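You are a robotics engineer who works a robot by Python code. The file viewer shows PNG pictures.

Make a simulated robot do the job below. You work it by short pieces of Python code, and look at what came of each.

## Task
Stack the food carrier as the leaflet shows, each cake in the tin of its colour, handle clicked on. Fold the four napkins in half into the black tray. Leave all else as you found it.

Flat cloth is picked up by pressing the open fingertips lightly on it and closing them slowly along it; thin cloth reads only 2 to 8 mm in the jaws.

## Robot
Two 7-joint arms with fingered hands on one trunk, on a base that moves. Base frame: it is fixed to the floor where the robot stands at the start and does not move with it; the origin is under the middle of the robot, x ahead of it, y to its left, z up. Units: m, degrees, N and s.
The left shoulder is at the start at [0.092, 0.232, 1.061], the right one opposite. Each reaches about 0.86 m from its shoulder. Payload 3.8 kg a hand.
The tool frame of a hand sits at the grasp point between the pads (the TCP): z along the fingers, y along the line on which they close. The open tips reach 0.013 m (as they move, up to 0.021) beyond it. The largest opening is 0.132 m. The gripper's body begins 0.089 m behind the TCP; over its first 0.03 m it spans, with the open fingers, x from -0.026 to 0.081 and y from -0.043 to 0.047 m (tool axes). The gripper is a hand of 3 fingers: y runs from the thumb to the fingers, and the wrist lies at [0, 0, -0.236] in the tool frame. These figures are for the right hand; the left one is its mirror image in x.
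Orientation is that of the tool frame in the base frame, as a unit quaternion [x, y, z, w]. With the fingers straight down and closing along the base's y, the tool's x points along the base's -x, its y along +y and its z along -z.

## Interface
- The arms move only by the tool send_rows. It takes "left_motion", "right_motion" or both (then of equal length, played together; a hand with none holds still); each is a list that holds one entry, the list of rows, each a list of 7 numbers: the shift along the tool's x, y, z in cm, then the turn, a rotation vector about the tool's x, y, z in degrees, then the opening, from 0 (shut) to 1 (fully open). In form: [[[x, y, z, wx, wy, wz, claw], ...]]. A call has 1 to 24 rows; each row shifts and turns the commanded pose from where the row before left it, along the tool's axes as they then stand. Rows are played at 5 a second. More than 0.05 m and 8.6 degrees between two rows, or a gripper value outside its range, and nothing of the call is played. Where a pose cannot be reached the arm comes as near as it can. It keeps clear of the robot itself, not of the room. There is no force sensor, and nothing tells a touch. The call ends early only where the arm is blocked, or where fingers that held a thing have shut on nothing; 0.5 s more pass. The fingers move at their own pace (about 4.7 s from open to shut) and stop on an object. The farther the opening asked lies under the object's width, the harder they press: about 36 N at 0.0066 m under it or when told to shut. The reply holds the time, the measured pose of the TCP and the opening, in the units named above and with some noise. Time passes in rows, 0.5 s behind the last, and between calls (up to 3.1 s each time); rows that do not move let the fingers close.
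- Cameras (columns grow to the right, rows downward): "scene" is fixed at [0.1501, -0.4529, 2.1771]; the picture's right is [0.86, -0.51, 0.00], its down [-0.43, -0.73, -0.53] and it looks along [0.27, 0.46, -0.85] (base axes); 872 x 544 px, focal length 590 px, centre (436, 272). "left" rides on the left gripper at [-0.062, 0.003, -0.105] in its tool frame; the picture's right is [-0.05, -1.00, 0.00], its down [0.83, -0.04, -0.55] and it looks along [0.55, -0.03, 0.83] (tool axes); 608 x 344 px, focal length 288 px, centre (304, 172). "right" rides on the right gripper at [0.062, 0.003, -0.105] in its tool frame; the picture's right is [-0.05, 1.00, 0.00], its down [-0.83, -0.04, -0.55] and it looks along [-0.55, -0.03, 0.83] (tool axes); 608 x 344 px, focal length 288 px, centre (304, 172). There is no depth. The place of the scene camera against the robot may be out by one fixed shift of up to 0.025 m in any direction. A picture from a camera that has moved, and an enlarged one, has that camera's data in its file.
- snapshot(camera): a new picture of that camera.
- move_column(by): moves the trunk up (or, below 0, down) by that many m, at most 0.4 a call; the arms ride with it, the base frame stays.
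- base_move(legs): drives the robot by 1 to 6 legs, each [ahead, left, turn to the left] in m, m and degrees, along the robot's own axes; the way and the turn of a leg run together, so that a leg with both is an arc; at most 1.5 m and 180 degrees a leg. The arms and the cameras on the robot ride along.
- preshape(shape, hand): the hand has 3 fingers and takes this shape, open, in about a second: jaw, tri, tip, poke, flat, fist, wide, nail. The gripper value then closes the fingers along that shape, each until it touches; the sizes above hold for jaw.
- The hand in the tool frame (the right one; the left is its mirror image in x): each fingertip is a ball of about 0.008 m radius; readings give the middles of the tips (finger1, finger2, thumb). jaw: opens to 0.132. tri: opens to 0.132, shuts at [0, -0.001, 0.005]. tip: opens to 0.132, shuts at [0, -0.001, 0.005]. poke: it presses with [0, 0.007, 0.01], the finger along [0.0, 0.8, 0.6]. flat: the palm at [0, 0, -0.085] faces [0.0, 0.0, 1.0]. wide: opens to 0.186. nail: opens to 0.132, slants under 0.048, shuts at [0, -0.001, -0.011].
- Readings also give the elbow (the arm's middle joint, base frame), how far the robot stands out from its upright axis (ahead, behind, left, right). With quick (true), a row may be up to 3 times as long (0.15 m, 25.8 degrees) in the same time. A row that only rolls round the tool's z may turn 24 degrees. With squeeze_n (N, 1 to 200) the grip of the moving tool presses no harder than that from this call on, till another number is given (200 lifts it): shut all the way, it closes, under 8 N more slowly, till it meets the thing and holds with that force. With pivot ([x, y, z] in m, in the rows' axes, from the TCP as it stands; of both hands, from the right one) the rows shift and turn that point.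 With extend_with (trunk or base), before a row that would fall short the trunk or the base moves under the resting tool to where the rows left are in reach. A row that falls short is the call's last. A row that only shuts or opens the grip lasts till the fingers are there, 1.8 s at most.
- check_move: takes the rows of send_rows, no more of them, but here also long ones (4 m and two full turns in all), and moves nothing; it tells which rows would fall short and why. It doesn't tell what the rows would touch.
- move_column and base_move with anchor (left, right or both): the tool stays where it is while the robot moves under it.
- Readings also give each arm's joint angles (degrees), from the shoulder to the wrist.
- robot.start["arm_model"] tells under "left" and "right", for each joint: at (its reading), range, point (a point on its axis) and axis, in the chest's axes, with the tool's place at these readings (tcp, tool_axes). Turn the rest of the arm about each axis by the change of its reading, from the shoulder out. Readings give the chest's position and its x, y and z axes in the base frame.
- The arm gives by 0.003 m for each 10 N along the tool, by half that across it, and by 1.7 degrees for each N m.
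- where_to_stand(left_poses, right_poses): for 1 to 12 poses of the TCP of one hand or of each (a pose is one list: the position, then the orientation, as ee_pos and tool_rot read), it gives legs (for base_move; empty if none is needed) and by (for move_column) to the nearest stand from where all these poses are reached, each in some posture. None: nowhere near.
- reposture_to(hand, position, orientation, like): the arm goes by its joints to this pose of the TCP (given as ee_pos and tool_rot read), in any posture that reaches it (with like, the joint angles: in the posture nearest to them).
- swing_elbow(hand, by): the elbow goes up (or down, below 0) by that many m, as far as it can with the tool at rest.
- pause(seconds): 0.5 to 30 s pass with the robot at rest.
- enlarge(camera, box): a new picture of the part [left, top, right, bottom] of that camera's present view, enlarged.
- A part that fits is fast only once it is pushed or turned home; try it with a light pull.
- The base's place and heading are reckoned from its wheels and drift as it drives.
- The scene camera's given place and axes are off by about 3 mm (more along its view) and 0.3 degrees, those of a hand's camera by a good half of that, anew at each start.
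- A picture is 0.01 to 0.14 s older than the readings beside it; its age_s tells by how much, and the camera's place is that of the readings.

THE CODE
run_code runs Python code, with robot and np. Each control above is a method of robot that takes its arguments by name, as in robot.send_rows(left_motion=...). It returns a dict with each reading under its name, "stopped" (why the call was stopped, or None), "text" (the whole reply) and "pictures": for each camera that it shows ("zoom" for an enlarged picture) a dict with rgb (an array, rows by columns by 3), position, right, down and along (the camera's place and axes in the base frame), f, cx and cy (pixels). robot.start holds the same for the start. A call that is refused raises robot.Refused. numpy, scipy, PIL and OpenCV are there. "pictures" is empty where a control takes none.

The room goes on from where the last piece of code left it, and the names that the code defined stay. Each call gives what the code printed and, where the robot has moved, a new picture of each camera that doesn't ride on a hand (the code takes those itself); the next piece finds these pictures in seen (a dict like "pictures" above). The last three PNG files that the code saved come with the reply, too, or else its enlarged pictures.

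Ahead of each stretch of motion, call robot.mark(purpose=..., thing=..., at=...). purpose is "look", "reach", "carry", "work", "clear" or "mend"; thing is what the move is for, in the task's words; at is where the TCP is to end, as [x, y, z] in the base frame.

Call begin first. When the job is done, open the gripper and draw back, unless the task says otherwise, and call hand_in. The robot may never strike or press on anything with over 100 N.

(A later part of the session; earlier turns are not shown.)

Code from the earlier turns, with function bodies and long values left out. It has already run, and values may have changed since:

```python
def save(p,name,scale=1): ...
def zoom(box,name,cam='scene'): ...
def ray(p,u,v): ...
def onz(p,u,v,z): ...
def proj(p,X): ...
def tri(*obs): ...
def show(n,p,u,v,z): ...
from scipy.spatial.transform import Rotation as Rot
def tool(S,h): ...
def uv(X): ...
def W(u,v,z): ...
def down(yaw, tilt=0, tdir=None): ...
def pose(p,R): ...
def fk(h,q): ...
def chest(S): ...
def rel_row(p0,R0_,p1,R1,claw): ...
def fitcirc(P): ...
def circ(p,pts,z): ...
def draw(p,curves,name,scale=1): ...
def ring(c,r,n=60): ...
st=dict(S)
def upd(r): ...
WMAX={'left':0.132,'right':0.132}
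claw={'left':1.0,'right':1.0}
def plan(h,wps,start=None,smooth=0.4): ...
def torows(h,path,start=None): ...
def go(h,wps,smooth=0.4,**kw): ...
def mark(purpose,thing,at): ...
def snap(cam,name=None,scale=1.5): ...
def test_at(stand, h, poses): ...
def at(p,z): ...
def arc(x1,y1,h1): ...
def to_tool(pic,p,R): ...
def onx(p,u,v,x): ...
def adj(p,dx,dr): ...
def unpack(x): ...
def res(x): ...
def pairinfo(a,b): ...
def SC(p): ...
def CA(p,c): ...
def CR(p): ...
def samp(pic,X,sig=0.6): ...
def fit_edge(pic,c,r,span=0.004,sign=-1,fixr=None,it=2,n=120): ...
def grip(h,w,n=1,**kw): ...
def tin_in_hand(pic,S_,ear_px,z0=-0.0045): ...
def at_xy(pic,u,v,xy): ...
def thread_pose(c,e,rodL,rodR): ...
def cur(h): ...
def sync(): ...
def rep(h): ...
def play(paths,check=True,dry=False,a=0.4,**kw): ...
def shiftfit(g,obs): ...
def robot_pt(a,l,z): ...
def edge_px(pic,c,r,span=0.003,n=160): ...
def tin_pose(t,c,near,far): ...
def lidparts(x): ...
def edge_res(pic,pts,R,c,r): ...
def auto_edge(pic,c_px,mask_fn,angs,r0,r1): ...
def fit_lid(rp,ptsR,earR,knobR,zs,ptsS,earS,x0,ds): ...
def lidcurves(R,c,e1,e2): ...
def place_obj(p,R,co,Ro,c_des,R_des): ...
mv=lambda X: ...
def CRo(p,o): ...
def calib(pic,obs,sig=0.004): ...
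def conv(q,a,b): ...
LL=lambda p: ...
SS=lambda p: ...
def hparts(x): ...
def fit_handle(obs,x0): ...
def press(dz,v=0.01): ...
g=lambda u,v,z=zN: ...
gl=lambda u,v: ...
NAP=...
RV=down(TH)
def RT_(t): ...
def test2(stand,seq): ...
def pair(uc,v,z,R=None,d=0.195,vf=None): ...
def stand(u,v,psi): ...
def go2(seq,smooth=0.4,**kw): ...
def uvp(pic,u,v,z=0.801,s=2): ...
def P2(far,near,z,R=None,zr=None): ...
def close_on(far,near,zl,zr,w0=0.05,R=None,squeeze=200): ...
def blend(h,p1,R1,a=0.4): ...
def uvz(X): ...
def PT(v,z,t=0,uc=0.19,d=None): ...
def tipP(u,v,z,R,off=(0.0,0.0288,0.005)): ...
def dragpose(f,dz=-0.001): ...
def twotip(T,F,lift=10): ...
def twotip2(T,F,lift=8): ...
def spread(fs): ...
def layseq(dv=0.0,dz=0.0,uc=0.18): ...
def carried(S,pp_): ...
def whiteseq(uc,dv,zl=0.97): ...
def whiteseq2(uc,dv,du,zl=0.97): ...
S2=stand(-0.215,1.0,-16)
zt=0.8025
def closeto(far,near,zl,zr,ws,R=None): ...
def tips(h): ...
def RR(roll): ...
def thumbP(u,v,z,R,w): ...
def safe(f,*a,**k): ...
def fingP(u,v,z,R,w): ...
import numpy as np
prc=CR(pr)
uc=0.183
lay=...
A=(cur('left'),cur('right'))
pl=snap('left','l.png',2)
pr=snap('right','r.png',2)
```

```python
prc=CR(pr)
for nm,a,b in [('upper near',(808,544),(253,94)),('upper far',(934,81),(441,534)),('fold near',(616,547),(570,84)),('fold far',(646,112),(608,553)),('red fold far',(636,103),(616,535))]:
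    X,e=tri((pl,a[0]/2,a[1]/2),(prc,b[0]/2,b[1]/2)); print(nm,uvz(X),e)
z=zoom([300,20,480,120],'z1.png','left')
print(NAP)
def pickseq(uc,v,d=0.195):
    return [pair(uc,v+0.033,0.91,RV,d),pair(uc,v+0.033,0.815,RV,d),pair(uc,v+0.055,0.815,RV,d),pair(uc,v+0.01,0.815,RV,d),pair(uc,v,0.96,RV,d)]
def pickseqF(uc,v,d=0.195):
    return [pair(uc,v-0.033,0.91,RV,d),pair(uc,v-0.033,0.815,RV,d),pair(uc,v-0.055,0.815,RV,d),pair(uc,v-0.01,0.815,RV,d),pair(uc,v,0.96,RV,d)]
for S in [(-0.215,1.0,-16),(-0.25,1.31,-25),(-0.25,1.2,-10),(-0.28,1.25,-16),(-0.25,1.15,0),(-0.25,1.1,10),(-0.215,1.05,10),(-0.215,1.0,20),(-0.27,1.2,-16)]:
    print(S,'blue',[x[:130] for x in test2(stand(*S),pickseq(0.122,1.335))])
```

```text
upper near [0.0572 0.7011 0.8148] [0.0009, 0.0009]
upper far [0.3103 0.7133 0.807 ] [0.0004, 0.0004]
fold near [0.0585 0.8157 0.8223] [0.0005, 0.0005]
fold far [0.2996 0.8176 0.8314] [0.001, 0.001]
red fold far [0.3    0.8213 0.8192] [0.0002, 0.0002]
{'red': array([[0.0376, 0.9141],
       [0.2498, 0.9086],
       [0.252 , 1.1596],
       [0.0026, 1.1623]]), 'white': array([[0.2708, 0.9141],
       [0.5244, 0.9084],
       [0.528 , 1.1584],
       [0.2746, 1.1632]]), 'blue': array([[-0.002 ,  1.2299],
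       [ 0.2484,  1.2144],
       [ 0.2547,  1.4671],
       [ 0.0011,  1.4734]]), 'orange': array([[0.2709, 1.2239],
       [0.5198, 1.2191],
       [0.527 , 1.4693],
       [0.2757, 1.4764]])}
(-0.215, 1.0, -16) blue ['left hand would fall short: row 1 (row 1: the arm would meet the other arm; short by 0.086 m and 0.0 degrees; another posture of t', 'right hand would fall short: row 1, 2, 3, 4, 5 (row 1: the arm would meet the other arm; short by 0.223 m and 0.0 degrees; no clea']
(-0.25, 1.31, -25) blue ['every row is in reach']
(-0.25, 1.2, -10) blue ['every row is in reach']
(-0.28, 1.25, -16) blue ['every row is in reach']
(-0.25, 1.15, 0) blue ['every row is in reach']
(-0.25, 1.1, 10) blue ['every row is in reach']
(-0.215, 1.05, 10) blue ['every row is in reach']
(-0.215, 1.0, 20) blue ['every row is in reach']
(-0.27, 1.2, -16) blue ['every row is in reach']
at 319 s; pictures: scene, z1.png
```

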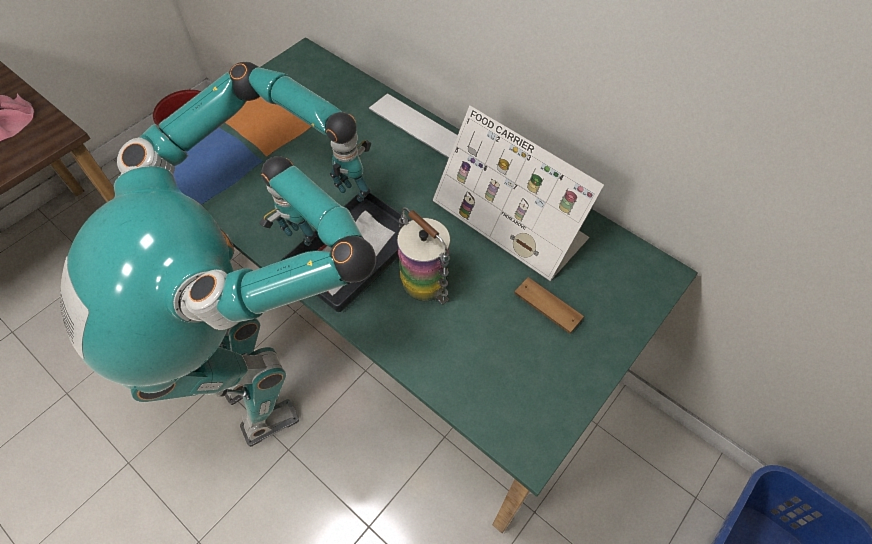

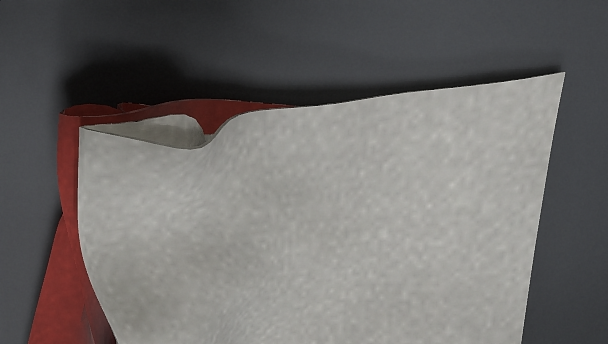

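```python
def trayseq(uc=0.183,dz=0.006):
    return [PT(0.90,0.975,0,0.2),PT(0.78,0.975,4,0.19),PT(0.715,0.955,14,uc),PT(0.688,0.933+dz,20,uc),PT(0.683,0.912+dz,20,uc),PT(0.738,0.882+dz,25,uc),PT(0.80,0.845+dz,28,uc),PT(0.82,0.93,0,uc)]
ok=lambda S,seq: 'every row' in test2(stand(*S),seq)[0]
res=[]
for u in (-0.22,-0.26,-0.30):
  for v in (0.98,1.04,1.10):
    for psi in (-10,0,10):
        a=ok((u,v,psi),pickseqF(0.122,1.335)); b=ok((u,v,psi),trayseq())
        if a or b: print((u,v,psi),'blue',a,'tray',b)
```

```text
(-0.22, 0.98, -10) blue False tray True
(-0.22, 0.98, 0) blue True tray False
(-0.22, 0.98, 10) blue True tray False
(-0.22, 1.04, -10) blue False tray True
(-0.22, 1.04, 10) blue True tray False
(-0.22, 1.1, 0) blue True tray False
(-0.22, 1.1, 10) blue True tray False
(-0.26, 0.98, -10) blue False tray True
(-0.26, 0.98, 10) blue True tray False
(-0.26, 1.04, 0) blue True tray False
(-0.26, 1.04, 10) blue True tray False
(-0.26, 1.1, -10) blue True tray False
(-0.26, 1.1, 0) blue True tray False
(-0.26, 1.1, 10) blue True tray False
(-0.3, 0.98, 10) blue True tray False
(-0.3, 1.04, -10) blue True tray False
(-0.3, 1.04, 0) blue True tray False
(-0.3, 1.04, 10) blue True tray False
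(-0.3, 1.1, -10) blue True tray False
(-0.3, 1.1, 0) blue True tray False
(-0.3, 1.1, 10) blue True tray False
at 319 s; pictures: scene
```

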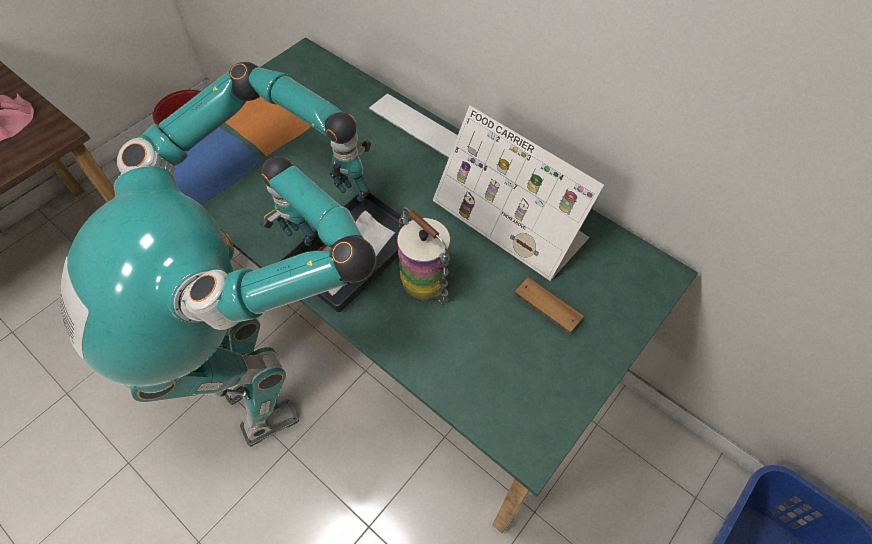

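```python
S3=stand(-0.24,1.10,8)
for du,dv in ((0,0),(-0.015,0.02),(0.015,0.02),(-0.015,-0.02)): print(test2(S3,pickseqF(0.122+du,1.335+dv))[0][:100])
hov=pair(0.122,1.305,0.915,RV,0.195)
hv=carried(S3,hov); print([uvz(x[0]) for x in hv], arc(*S3))
mark('reach','blue napkin',hov[1][0])
go2([(hv,0.106,0.2)])
upd(robot.base_move(legs=[arc(*S3)])); sync(); print(st['robot x, y, heading'],S3); rep('left'); rep('right')
pl=snap('left','l.png',2); pr=snap('right','r.png',2)
```

```text
every row is in reach
every row is in reach
every row is in reach
every row is in reach
[array([0.2916, 0.9922, 0.915 ]), array([0.1135, 1.0718, 0.915 ])] [-0.036171252290444364, 0.10590624092109352, 24.089263993124153]
left [0.4424 0.7099 0.9149] uv [0.2922 0.9919] w 0.1045 q [129.9, 66.6, -83.6, 107.0, -72.5, 88.0, -29.9] elb [0.291, 0.9681, 1.1519]
  err mm [ 0.6689 -0.1017 -0.1   ] deg [-0.12 -0.11 -0.14] rows 9
right [0.2476 0.7264 0.9146] uv [0.1136 1.0715] w 0.1056 q [145.9, 16.8, -80.7, 97.1, 113.6, -80.6, 27.6] elb [0.3372, 0.444, 1.189]
  err mm [ 0.1562 -0.258  -0.4   ] deg [-0.23  0.01  0.09] rows 9
[-0.1005, 0.6383, 27.3] [np.float64(-0.09572376777798958), np.float64(0.6370962494828121), np.float64(27.189263993124154)]
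left [0.2704 0.9832 0.9147] uv [0.2195 1.3065] w 0.1045 q [129.9, 66.6, -83.6, 107.1, -72.5, 88.0, -29.9] elb [0.027, 1.1569, 1.1521]
right [0.0856 0.9185 0.9143] uv [0.0237 1.3062] w 0.1056 q [145.9, 16.8, -80.7, 97.2, 113.6, -80.5, 27.6] elb [0.2829, 0.6981, 1.1891]
at 323 s; pictures: scene, l.png, r.png
```

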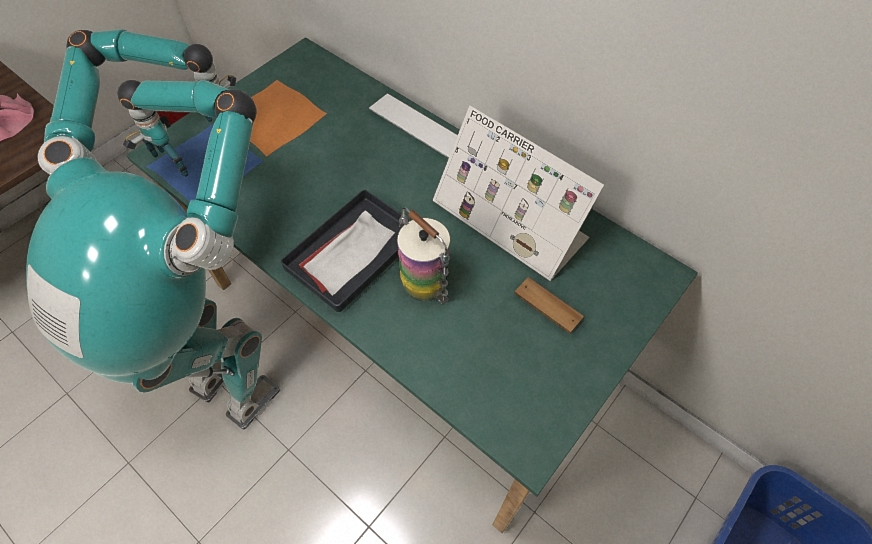

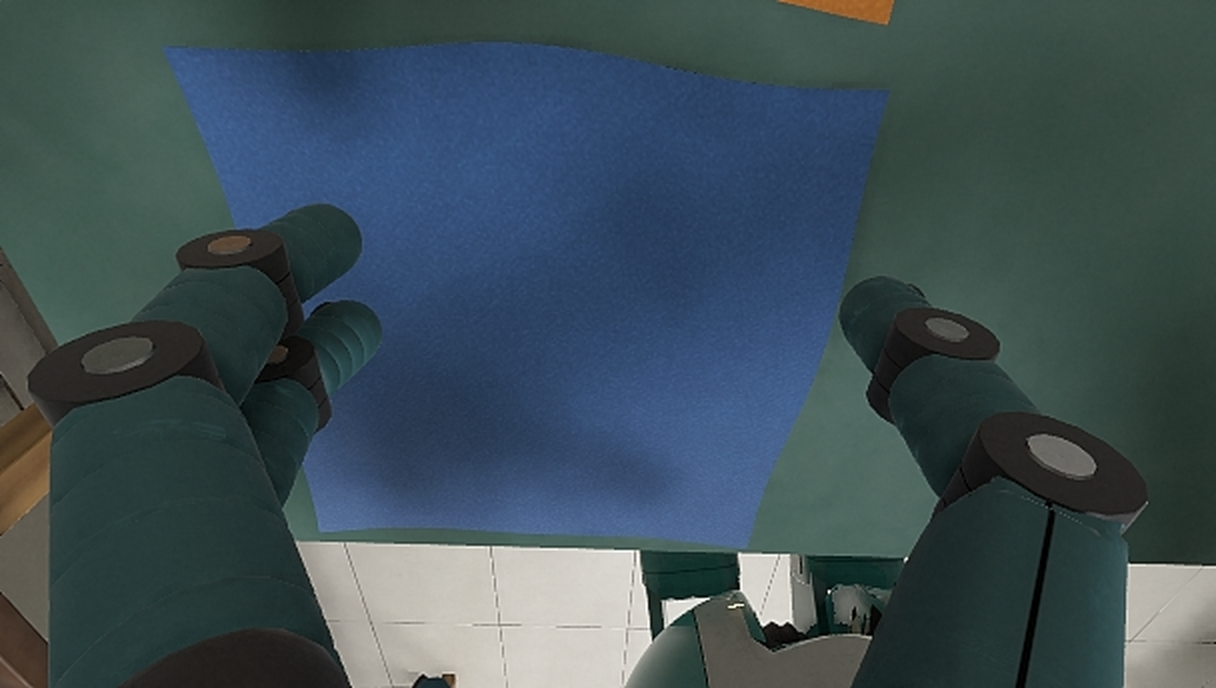

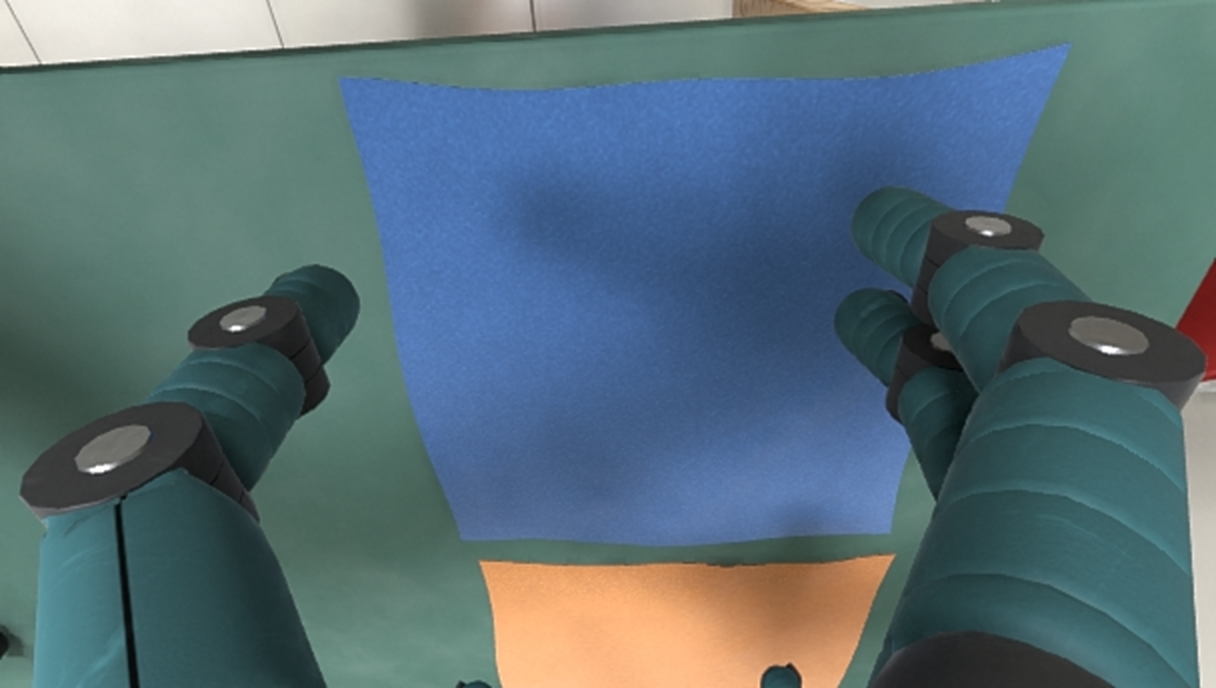

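```python
prc=CR(pr)
C={}
for nm,a,b in [('FL',(163,47),(892,532)),('FR',(889,91),(463,541)),('NR',(749,548),(340,78)),('NL',(321,531),(1071,43))]:
    X,e=tri((pl,a[0]/2,a[1]/2),(prc,b[0]/2,b[1]/2)); print(nm,uvz(X),e,uvp(pl,*a,zt),uvp(prc,*b,zt))
print('far mid edge',uvp(pl,530,43,zt),'near mid edge',uvp(prc,700,78,zt))
print('far sides',uvp(pl,197,130,zt),uvp(pl,873,160,zt),'near sides',uvp(prc,370,165,zt),uvp(prc,1028,145,zt))
print('table edge',uvp(prc,700,26,zt))
```

```text
FL [0.2478 1.4592 0.798 ] [0.0017, 0.0017] [0.2483 1.4582] [0.2407 1.4541]
FR [0.2462 1.2058 0.797 ] [0.0008, 0.0008] [0.2471 1.2092] [0.2396 1.2074]
NR [-0.0086  1.2105  0.7999] [0.0002, 0.0002] [-0.0053  1.2114] [-0.0089  1.2119]
NL [-0.0068  1.4629  0.7983] [0.001, 0.001] [-0.0021  1.4612] [-0.0074  1.4588]
far mid edge [0.2558 1.3346] near mid edge [-0.0028  1.3364]
far sides [0.2215 1.456 ] [0.2232 1.2075] near sides [0.0212 1.214 ] [0.0255 1.4562]
table edge [-0.0186  1.3358]
at 323 s; pictures: none, as the robot has not moved
```

```python
def fing_cfg(uF,mF,uN,mN,zL,zR): return {'left':[uF,mF+0.031,zL],'right':[uN,mN+0.031,zR]}
G=fing_cfg(0.227,1.3318,0.026,1.335,0.8112,0.8100); w0=0.105; Rf=RR(-2.3)
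def fpair(G,dz=0,dv=0,w=w0,R=Rf): return tuple((fingP(G[h][0],G[h][1]+dv,G[h][2]+dz,R,w),R) for h in ('left','right'))
mark('reach','blue napkin',fpair(G)[1][0])
safe(go2,[(fpair(G,0.016),None,0.15),(fpair(G),None,0.035)],a=0.0,squeeze_n=12)
for h in ('left','right'): print(h,tips(h))
pl=snap('left','l.png',2); pr=snap('right','r.png',2)
```

```text
left [0.2786 0.9824 0.8201] uv [0.227  1.3031] w 0.1043 q [119.6, 64.4, -86.5, 108.3, -81.7, 78.0, -28.8] elb [0.0368, 1.1639, 1.1052]
  err mm [-0.1489  0.499   1.1763] deg [ 0.37 -0.24  0.27] rows 7
right [0.0874 0.9187 0.818 ] uv [0.0255 1.3058] w 0.1056 q [138.9, 11.5, -89.2, 97.7, 105.4, -73.8, 30.1] elb [0.2831, 0.7201, 1.139]
  err mm [-0.4651 -0.1566  0.2763] deg [ 0.33 -0.02  0.15] rows 7
left [array([0.2392, 1.364 , 0.8129]), array([0.2143, 1.3639, 0.813 ]), array([0.2268, 1.2412, 0.8181])]
right [array([0.0133, 1.3645, 0.8097]), array([0.0371, 1.3663, 0.8101]), array([0.0258, 1.2439, 0.8162])]
at 325 s; pictures: scene, l.png, r.png
```

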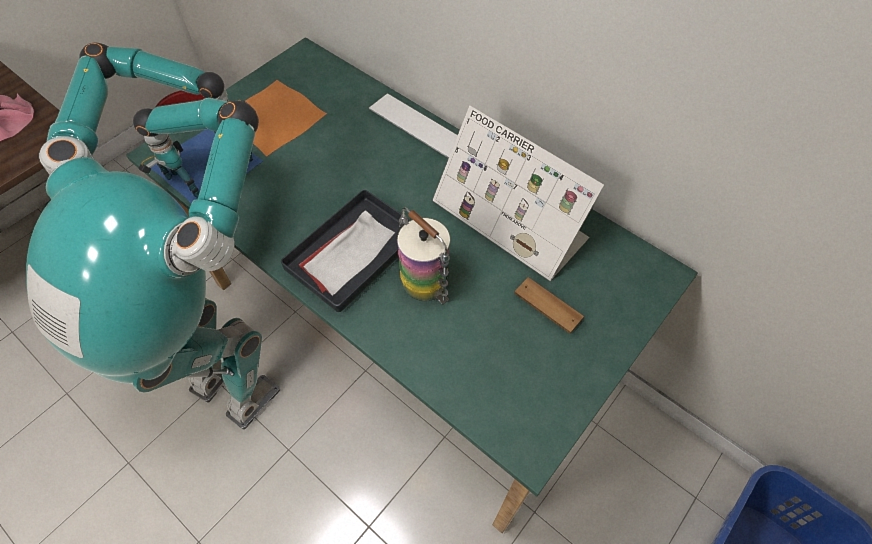

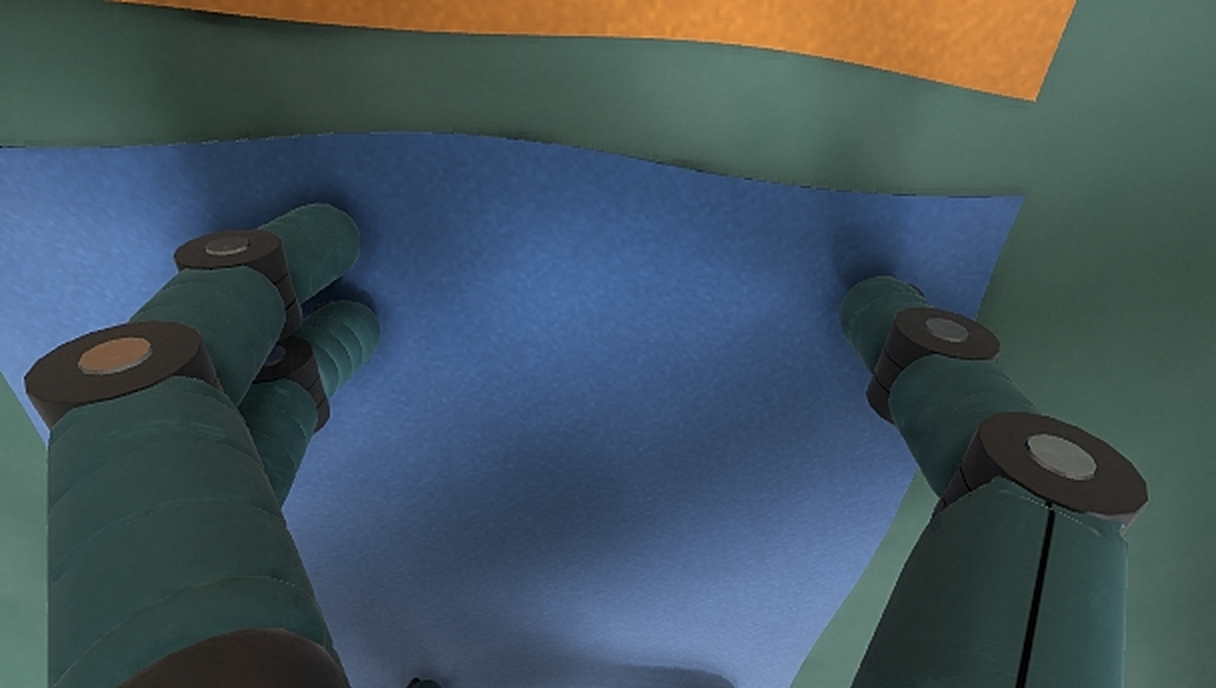

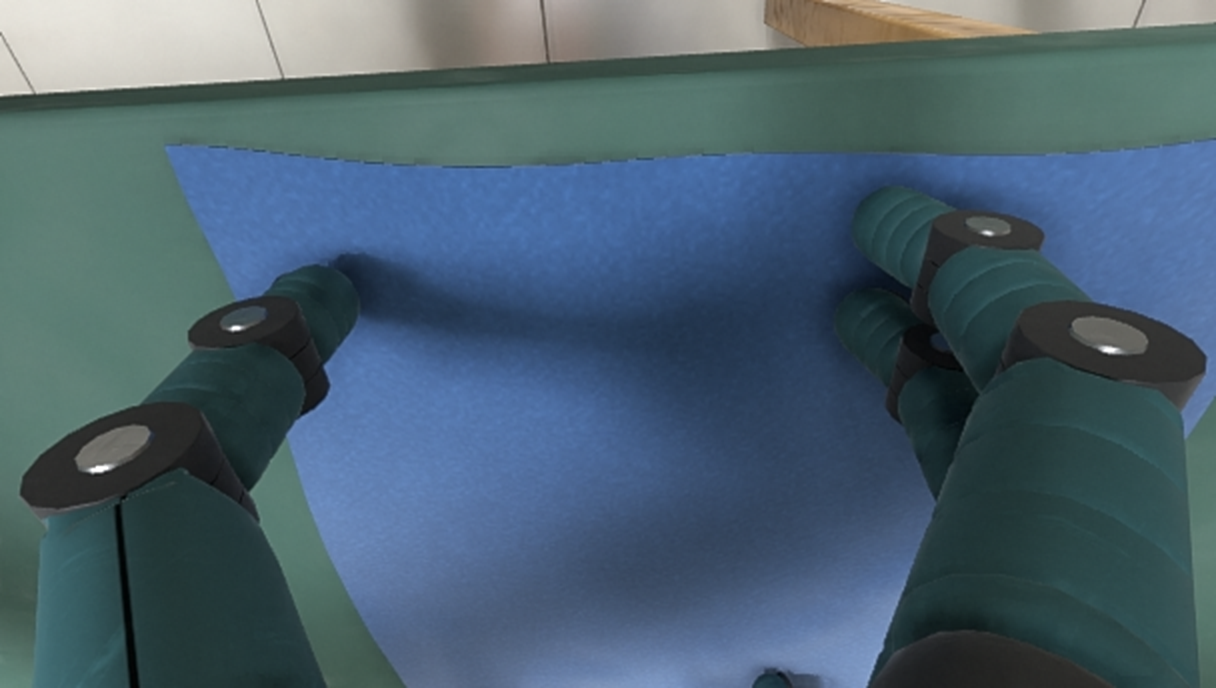

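```python
G['right'][2]=0.8085
mark('work','blue napkin',fpair(G,0,-0.024)[1][0])
ws=[w0,w0,w0,w0,0.101,0.097,0.093]
paths={h:[(fpair(G,0,-0.004*i,w)[k][0],Rf,(claw[h] if w==w0 else w/WMAX[h])) for i,w in enumerate(ws)] for k,h in enumerate(('left','right'))}
safe(play,paths,a=0.0)
for h in ('left','right'): print(h,tips(h))
pl=snap('left','l.png',2); pr=snap('right','r.png',2)
```

```text
left [0.2846 0.9662 0.8199] uv [0.2274 1.2858] w 0.0985 q [120.8, 61.7, -87.3, 107.7, -81.6, 77.7, -26.6] elb [0.0512, 1.156, 1.107]
  err mm [-0.0669  1.3034  1.2171] deg [0.55 0.02 0.27] rows 7
right [0.0933 0.9031 0.8174] uv [0.026  1.2891] w 0.0993 q [138.5, 14.2, -89.4, 102.1, 104.5, -73.0, 31.7] elb [0.295, 0.7089, 1.1411]
  err mm [-0.4831  1.2478  1.4171] deg [0.42 0.11 0.15] rows 7
left [array([0.2382, 1.3461, 0.8127]), array([0.215 , 1.3416, 0.8127]), array([0.2278, 1.2288, 0.8172])]
right [array([0.0141, 1.3478, 0.8106]), array([0.0374, 1.3475, 0.8105]), array([0.0261, 1.2326, 0.8159])]
at 327 s; pictures: scene, l.png, r.png
```

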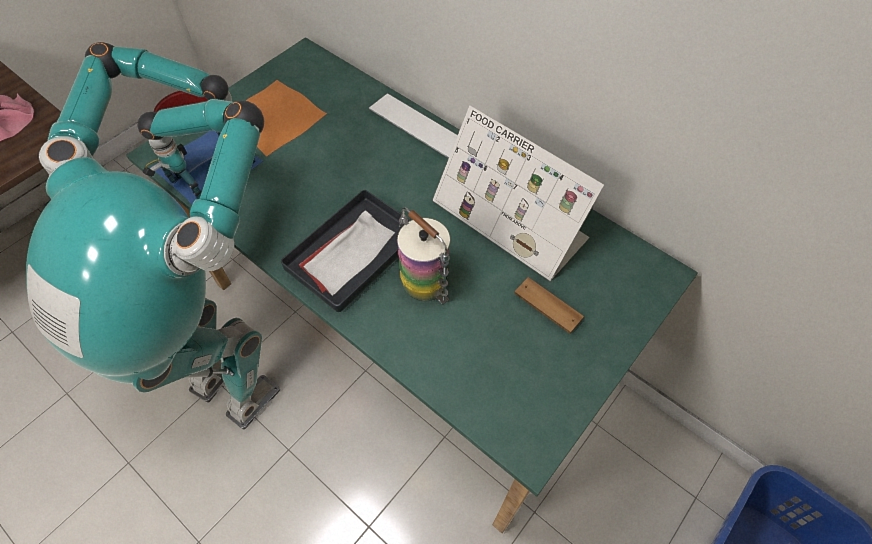

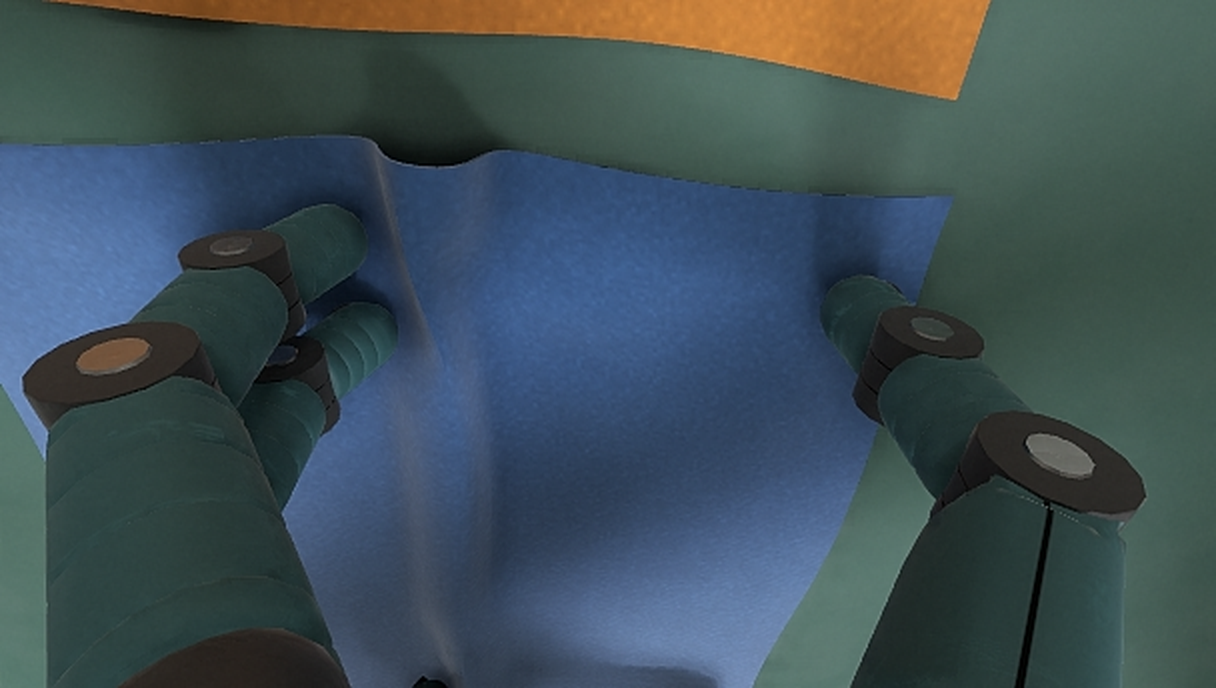

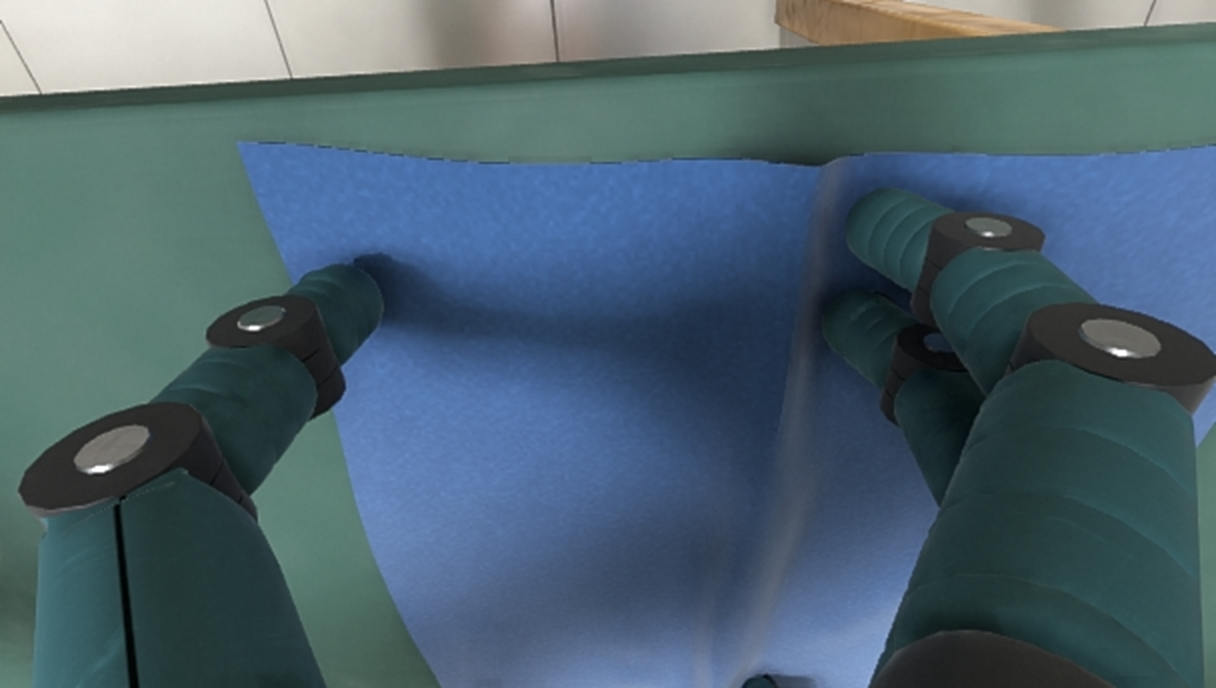

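```python
prc=CR(pr); zb=0.8015
print('far: left',uvp(pl,2,385,zb),uvp(pl,45,455,zb),'right',uvp(pl,952,197,zb),uvp(pl,922,295,zb),'crest',uvp(pl,430,166,0.815),uvp(pl,425,300,0.815))
print('near: right',uvp(prc,238,142,zb),uvp(prc,290,275,zb),'left',uvp(prc,1214,425,zb),'crest',uvp(prc,815,166,0.812),uvp(prc,800,280,0.812))
```

```text
far: left [0.1883 1.4401] [0.1633 1.441 ] right [0.2484 1.2093] [0.2236 1.2071] crest [0.2542 1.3205] [0.2253 1.3249]
near: right [-0.0081  1.2113] [0.0227 1.2112] left [0.074  1.4432] crest [-0.0015  1.3274] [0.0224 1.3277]
at 327 s; pictures: none, as the robot has not moved
```

```python
def closing(h,u,vf0,vf1,vc,zpad,w_start):
    """fingers from vf0 to vf1 early, then stay; thumb comes in; ends shut about vc"""
    pa=[]; ws=list(np.arange(w_start,0.0125,-0.005))
    for w in ws:
        vf=np.interp(w,[w_start-0.025,w_start],[vf1,vf0])
        vf=min(vf,vc+w/2+0.008)
        hgt=np.interp(w,[0.04,0.06],[0.0,0.003]); R=RR(-np.degrees(np.arctan(hgt/(w+0.017)))+np.interp(w,[0.03,0.05],[0.5,0]))
        z=zpad+np.interp(w,[0.05,0.09],[0.0003,-0.0012])
        pa.append((fingP(u,vf,z,R,w),R,w/WMAX[h]))
    P=W(u,vc,pa[-1][0][2]); pa+=[(P,pa[-1][1],0.0)]*3
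    return pa
paths={'left':closing('left',0.227,1.342,1.337,1.320,0.8126,0.089),'right':closing('right',0.026,1.345,1.341,1.323,0.8103,0.089)}
print([round(uv(x[0])[1],4) for x in paths['left']])
mark('work','blue napkin',paths['right'][-1][0])
safe(play,paths,a=0.0,squeeze_n=12)
for h in ('left','right'): print(h,tips(h))
pl=snap('left','l.png',2); pr=snap('right','r.png',2)
```

```text
[np.float64(1.2897), np.float64(1.2912), np.float64(1.2927), np.float64(1.2942), np.float64(1.2957), np.float64(1.2972), np.float64(1.2997), np.float64(1.3022), np.float64(1.3046), np.float64(1.307), np.float64(1.3095), np.float64(1.312), np.float64(1.3145), np.float64(1.317), np.float64(1.3195), np.float64(1.32), np.float64(1.32), np.float64(1.32), np.float64(1.32)]
left [0.2732 0.9981 0.8184] uv [0.2271 1.3197] w 0.0057 q [120.1, 65.3, -87.7, 108.2, -82.3, 79.4, -29.9] elb [0.0328, 1.1661, 1.1072]
  err mm [ 0.183  -0.2707  0.3311] deg [-0.15  0.01  0.04] rows 19
right [0.0817 0.935  0.8155] uv [0.0255 1.323 ] w 0.0073 q [137.8, 10.4, -88.5, 95.9, 103.5, -72.6, 29.9] elb [0.2822, 0.7239, 1.1311]
  err mm [-0.4989 -0.1374 -0.2689] deg [-0.06  0.14  0.15] rows 19
left [array([0.2398, 1.3294, 0.8156]), array([0.2153, 1.3258, 0.8151]), array([0.2271, 1.3147, 0.8171])]
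right [array([0.0137, 1.3296, 0.813 ]), array([0.0374, 1.329 , 0.8126]), array([0.0253, 1.3164, 0.8143])]
at 332 s; pictures: scene, l.png, r.png
```

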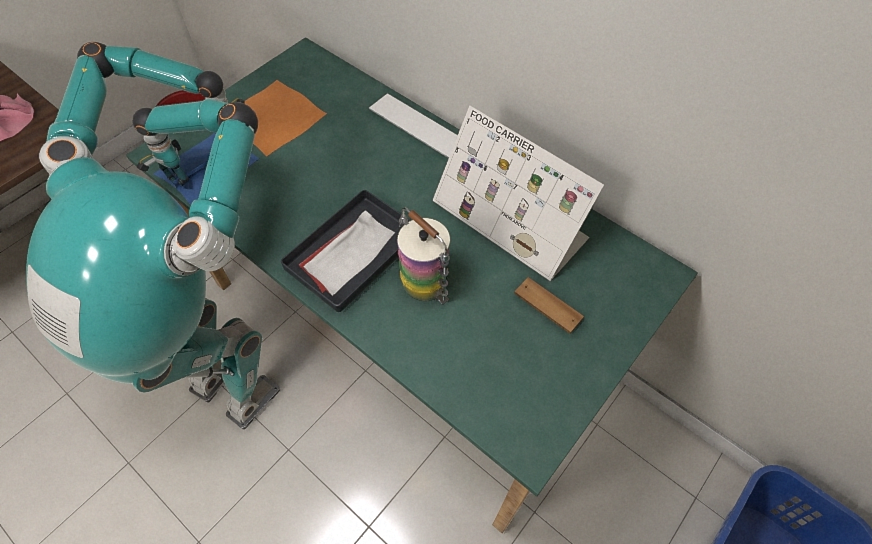

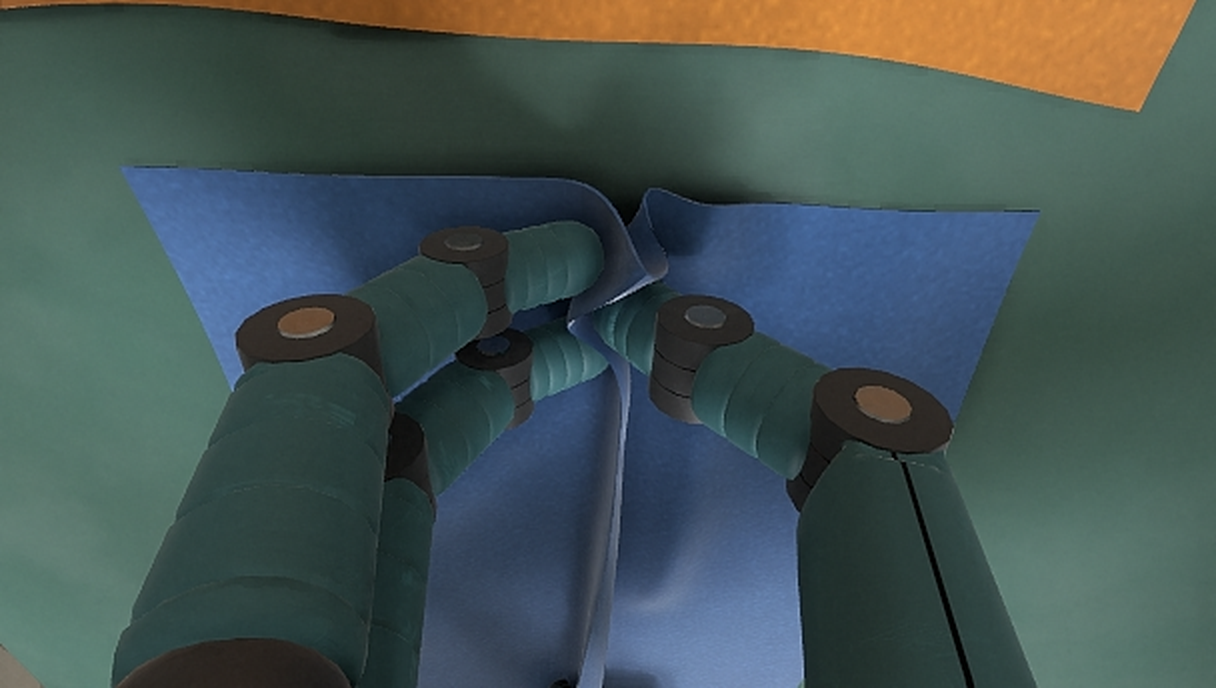

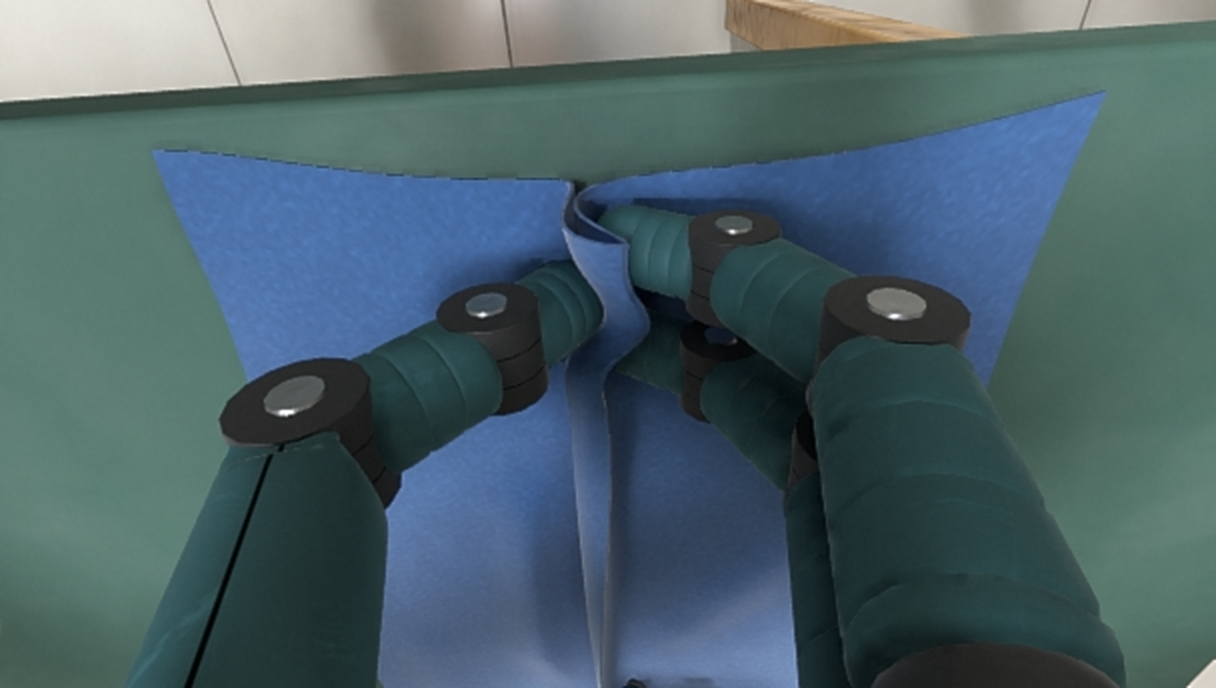

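```python
prc=CR(pr)
FL,FR,NR,NL=uvp(pl,121,166,zb),uvp(pl,1040,211,zb),uvp(prc,152,150,zb),uvp(prc,1106,91,zb)
print(FL,FR,NR,NL,'far halves',FL[1]-1.321,1.321-FR[1],'near halves',NL[1]-1.323,1.323-NR[1])
dH=0.201
tgt=PT(0.80,0.975,0,0.19)
def back(S,pp_): return carried(S,pp_)
hv=carried(S2,tgt); print([uvz(x[0]) for x in hv],[np.degrees((x[1]*RV.inv()).as_rotvec()) for x in hv], arc(*S2))
seq=[(P2((0.227,1.32),(0.026,1.323),0.85),0.0,0.06),(P2((0.229,1.315),(0.028,1.318),0.91),0.0,0.1),(PT(1.28,0.975,0,0.15),0.0,0.12)]
go2(seq,dry=True)
nb=carried(S2,PT(0.80,0.975,0,0.19))
x0,y0,h0=st['robot x, y, heading']; Rz=Rot.from_euler('z',S2[2]-h0,degrees=True)
print('would ride to',[uv(Rz.apply(p-[x0,y0,0])+[S2[0],S2[1],0]) for p,R in seq[-1][0]])
```

```text
[0.2461 1.4242] [0.2471 1.226 ] [-0.009   1.2308] [-0.0101  1.4187] far halves 0.10319336475434393 0.09496992819506955 near halves 0.09574297426621503 0.0921546345037747
[array([0.2989, 1.1268, 0.975 ]), array([0.1155, 1.0447, 0.975 ])] [array([ 0.    ,  0.    , 24.1107]), array([ 0.    ,  0.    , 24.1107])] [0.03645020783463417, -0.10132932187223344, -24.110736006875847]
12 rows ['every row is in reach']
would ride to [array([0.3089, 0.9596]), array([0.1254, 1.0417])]
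at 332 s; pictures: scene
```

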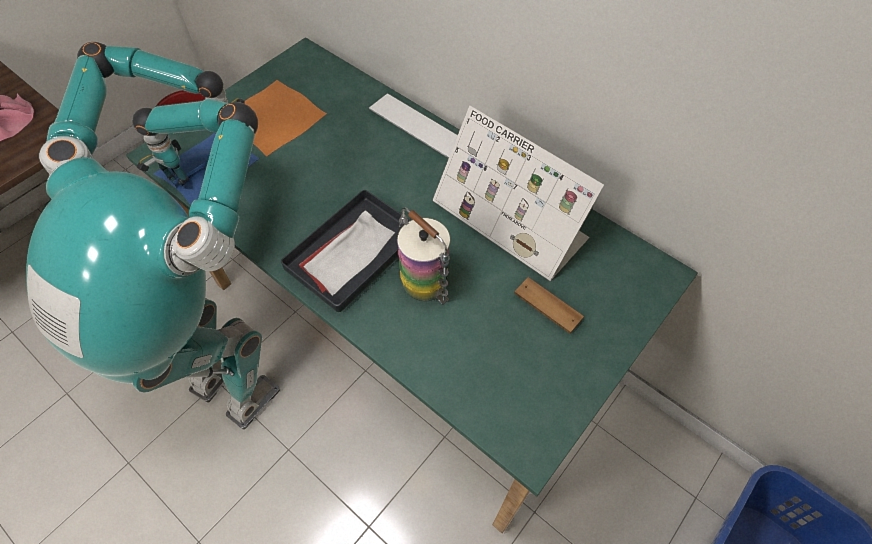

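```python
mark('carry','blue napkin',PT(0.80,0.85,28,0.183)[1][0])
hv=carried(S2,PT(0.83,0.975,0,0.195))
mid=PT(1.28,0.965,0,0.14)
seq=[(P2((0.227,1.32),(0.026,1.323),0.85),0.0,0.06),(P2((0.229,1.315),(0.028,1.318),0.91),0.0,0.1),(mid,0.0,0.12),(hv,0.0,0.16)]
go2(seq,squeeze_n=12); print(st['left_width'],st['right_width'])
pl=snap('left','l.png',2); pr=snap('right','r.png',2)
```

```text
left [0.3872 0.8646 0.9744] uv [0.2909 1.1561] w 0.0003 q [139.1, 36.7, -83.7, 72.6, -68.0, 94.4, -7.9] elb [0.1411, 1.029, 1.1782]
  err mm [-0.3171 -0.1889 -0.6   ] deg [-0.08  0.21 -0.12] rows 18
right [0.241  0.7267 0.9748] uv [0.1075 1.0739] w 0.006 q [135.8, 61.8, -69.0, 126.7, 118.8, -92.7, -8.6] elb [0.3878, 0.4672, 1.183]
  err mm [-0.2348 -0.2394 -0.2   ] deg [ 0.19 -0.17  0.03] rows 18
0.0003 0.006
at 337 s; pictures: scene, l.png, r.png
```

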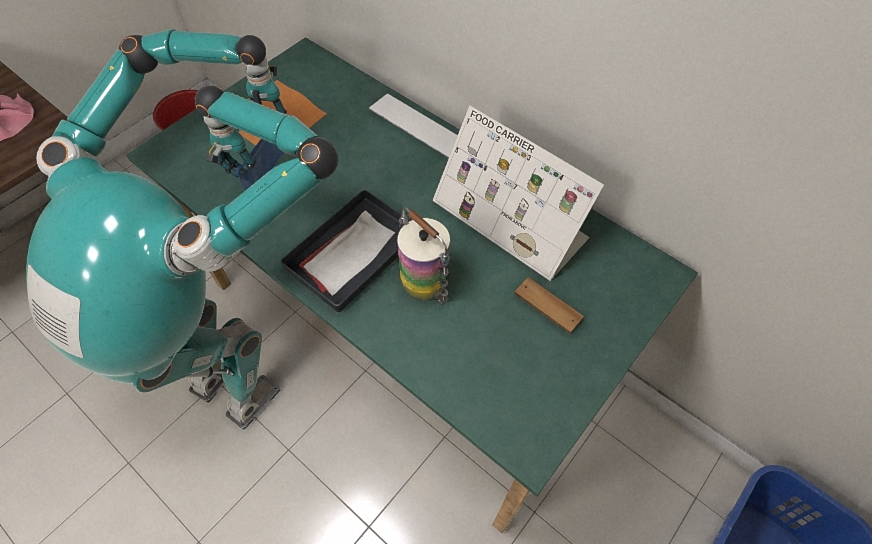

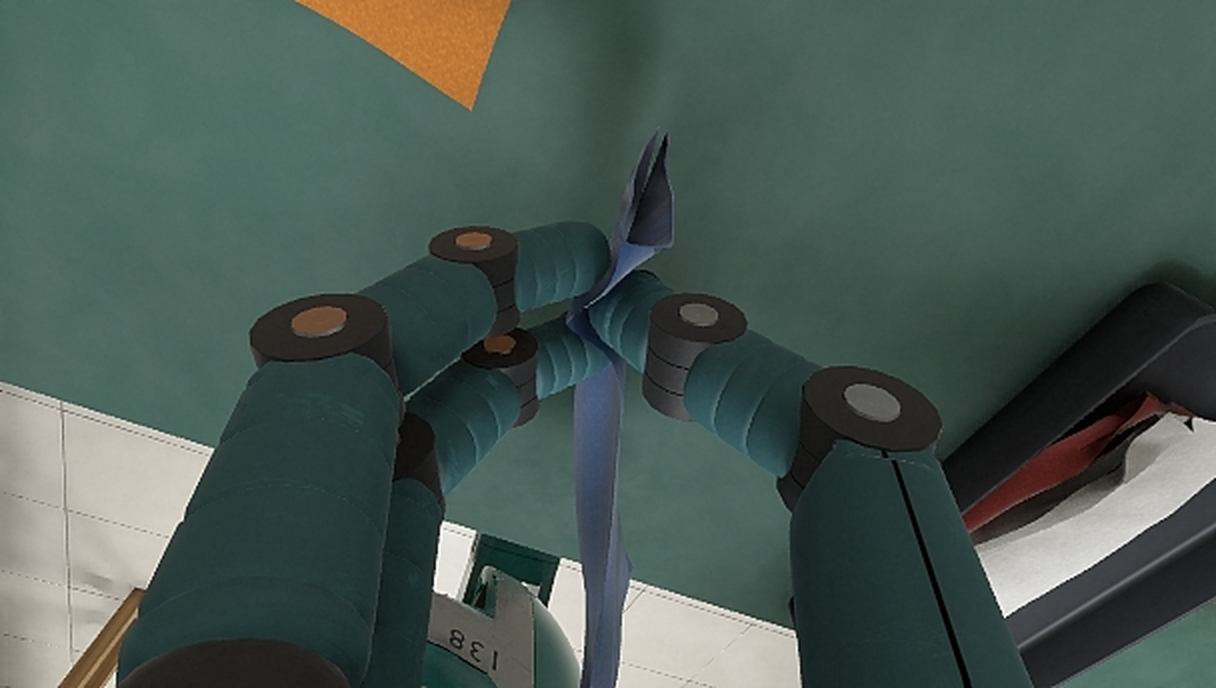

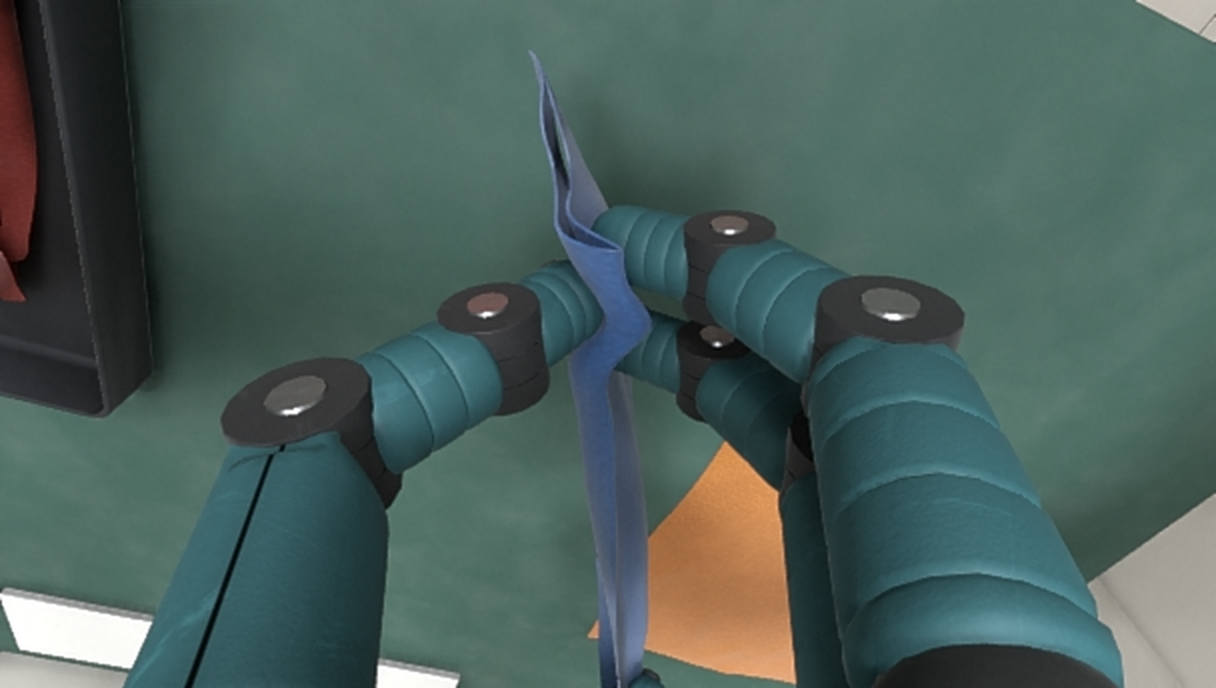

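```python
mark('carry','blue napkin',PT(0.83,0.975,0,0.195)[1][0])
upd(robot.base_move(legs=[arc(*S2)])); sync(); print(st['robot x, y, heading'],S2); rep('left'); rep('right')
uc=0.183
go2([(PT(0.77,0.975,5,0.187),0.0,0.14),(PT(0.715,0.957,14,uc),0.0,0.12)])
pl=snap('left','l.png',2); pr=snap('right','r.png',2)
```

```text
[-0.0403, 0.5504, 4.1] [np.float64(-0.03924384987373225), np.float64(0.5508696939820363), np.float64(3.189263993124154)]
left [0.4998 0.5632 0.9744] uv [0.2981 0.8345] w 0.0 q [139.2, 36.8, -83.8, 73.1, -68.3, 94.2, -7.7] elb [0.339, 0.814, 1.1779]
right [0.3108 0.4952 0.974 ] uv [0.0973 0.8324] w 0.0052 q [135.8, 61.6, -69.2, 126.7, 118.7, -92.7, -8.4] elb [0.3431, 0.2, 1.1819]
left [0.5255 0.4453 0.9573] uv [0.2837 0.7147] w 0.0 q [136.6, 24.7, -80.1, 61.4, -71.4, 81.5, -7.6] elb [0.3481, 0.75, 1.151]
  err mm [ 0.265  -0.2567  0.3   ] deg [ 0.15 -0.05  0.07] rows 7
right [0.3359 0.3789 0.9568] uv [0.0828 0.7143] w 0.0052 q [133.1, 74.9, -72.6, 133.6, 113.5, -103.5, -16.8] elb [0.3079, 0.1339, 1.1711]
  err mm [ 0.497  -0.5901 -0.2   ] deg [0.11 0.19 0.15] rows 7
at 341 s; pictures: scene, l.png, r.png
```

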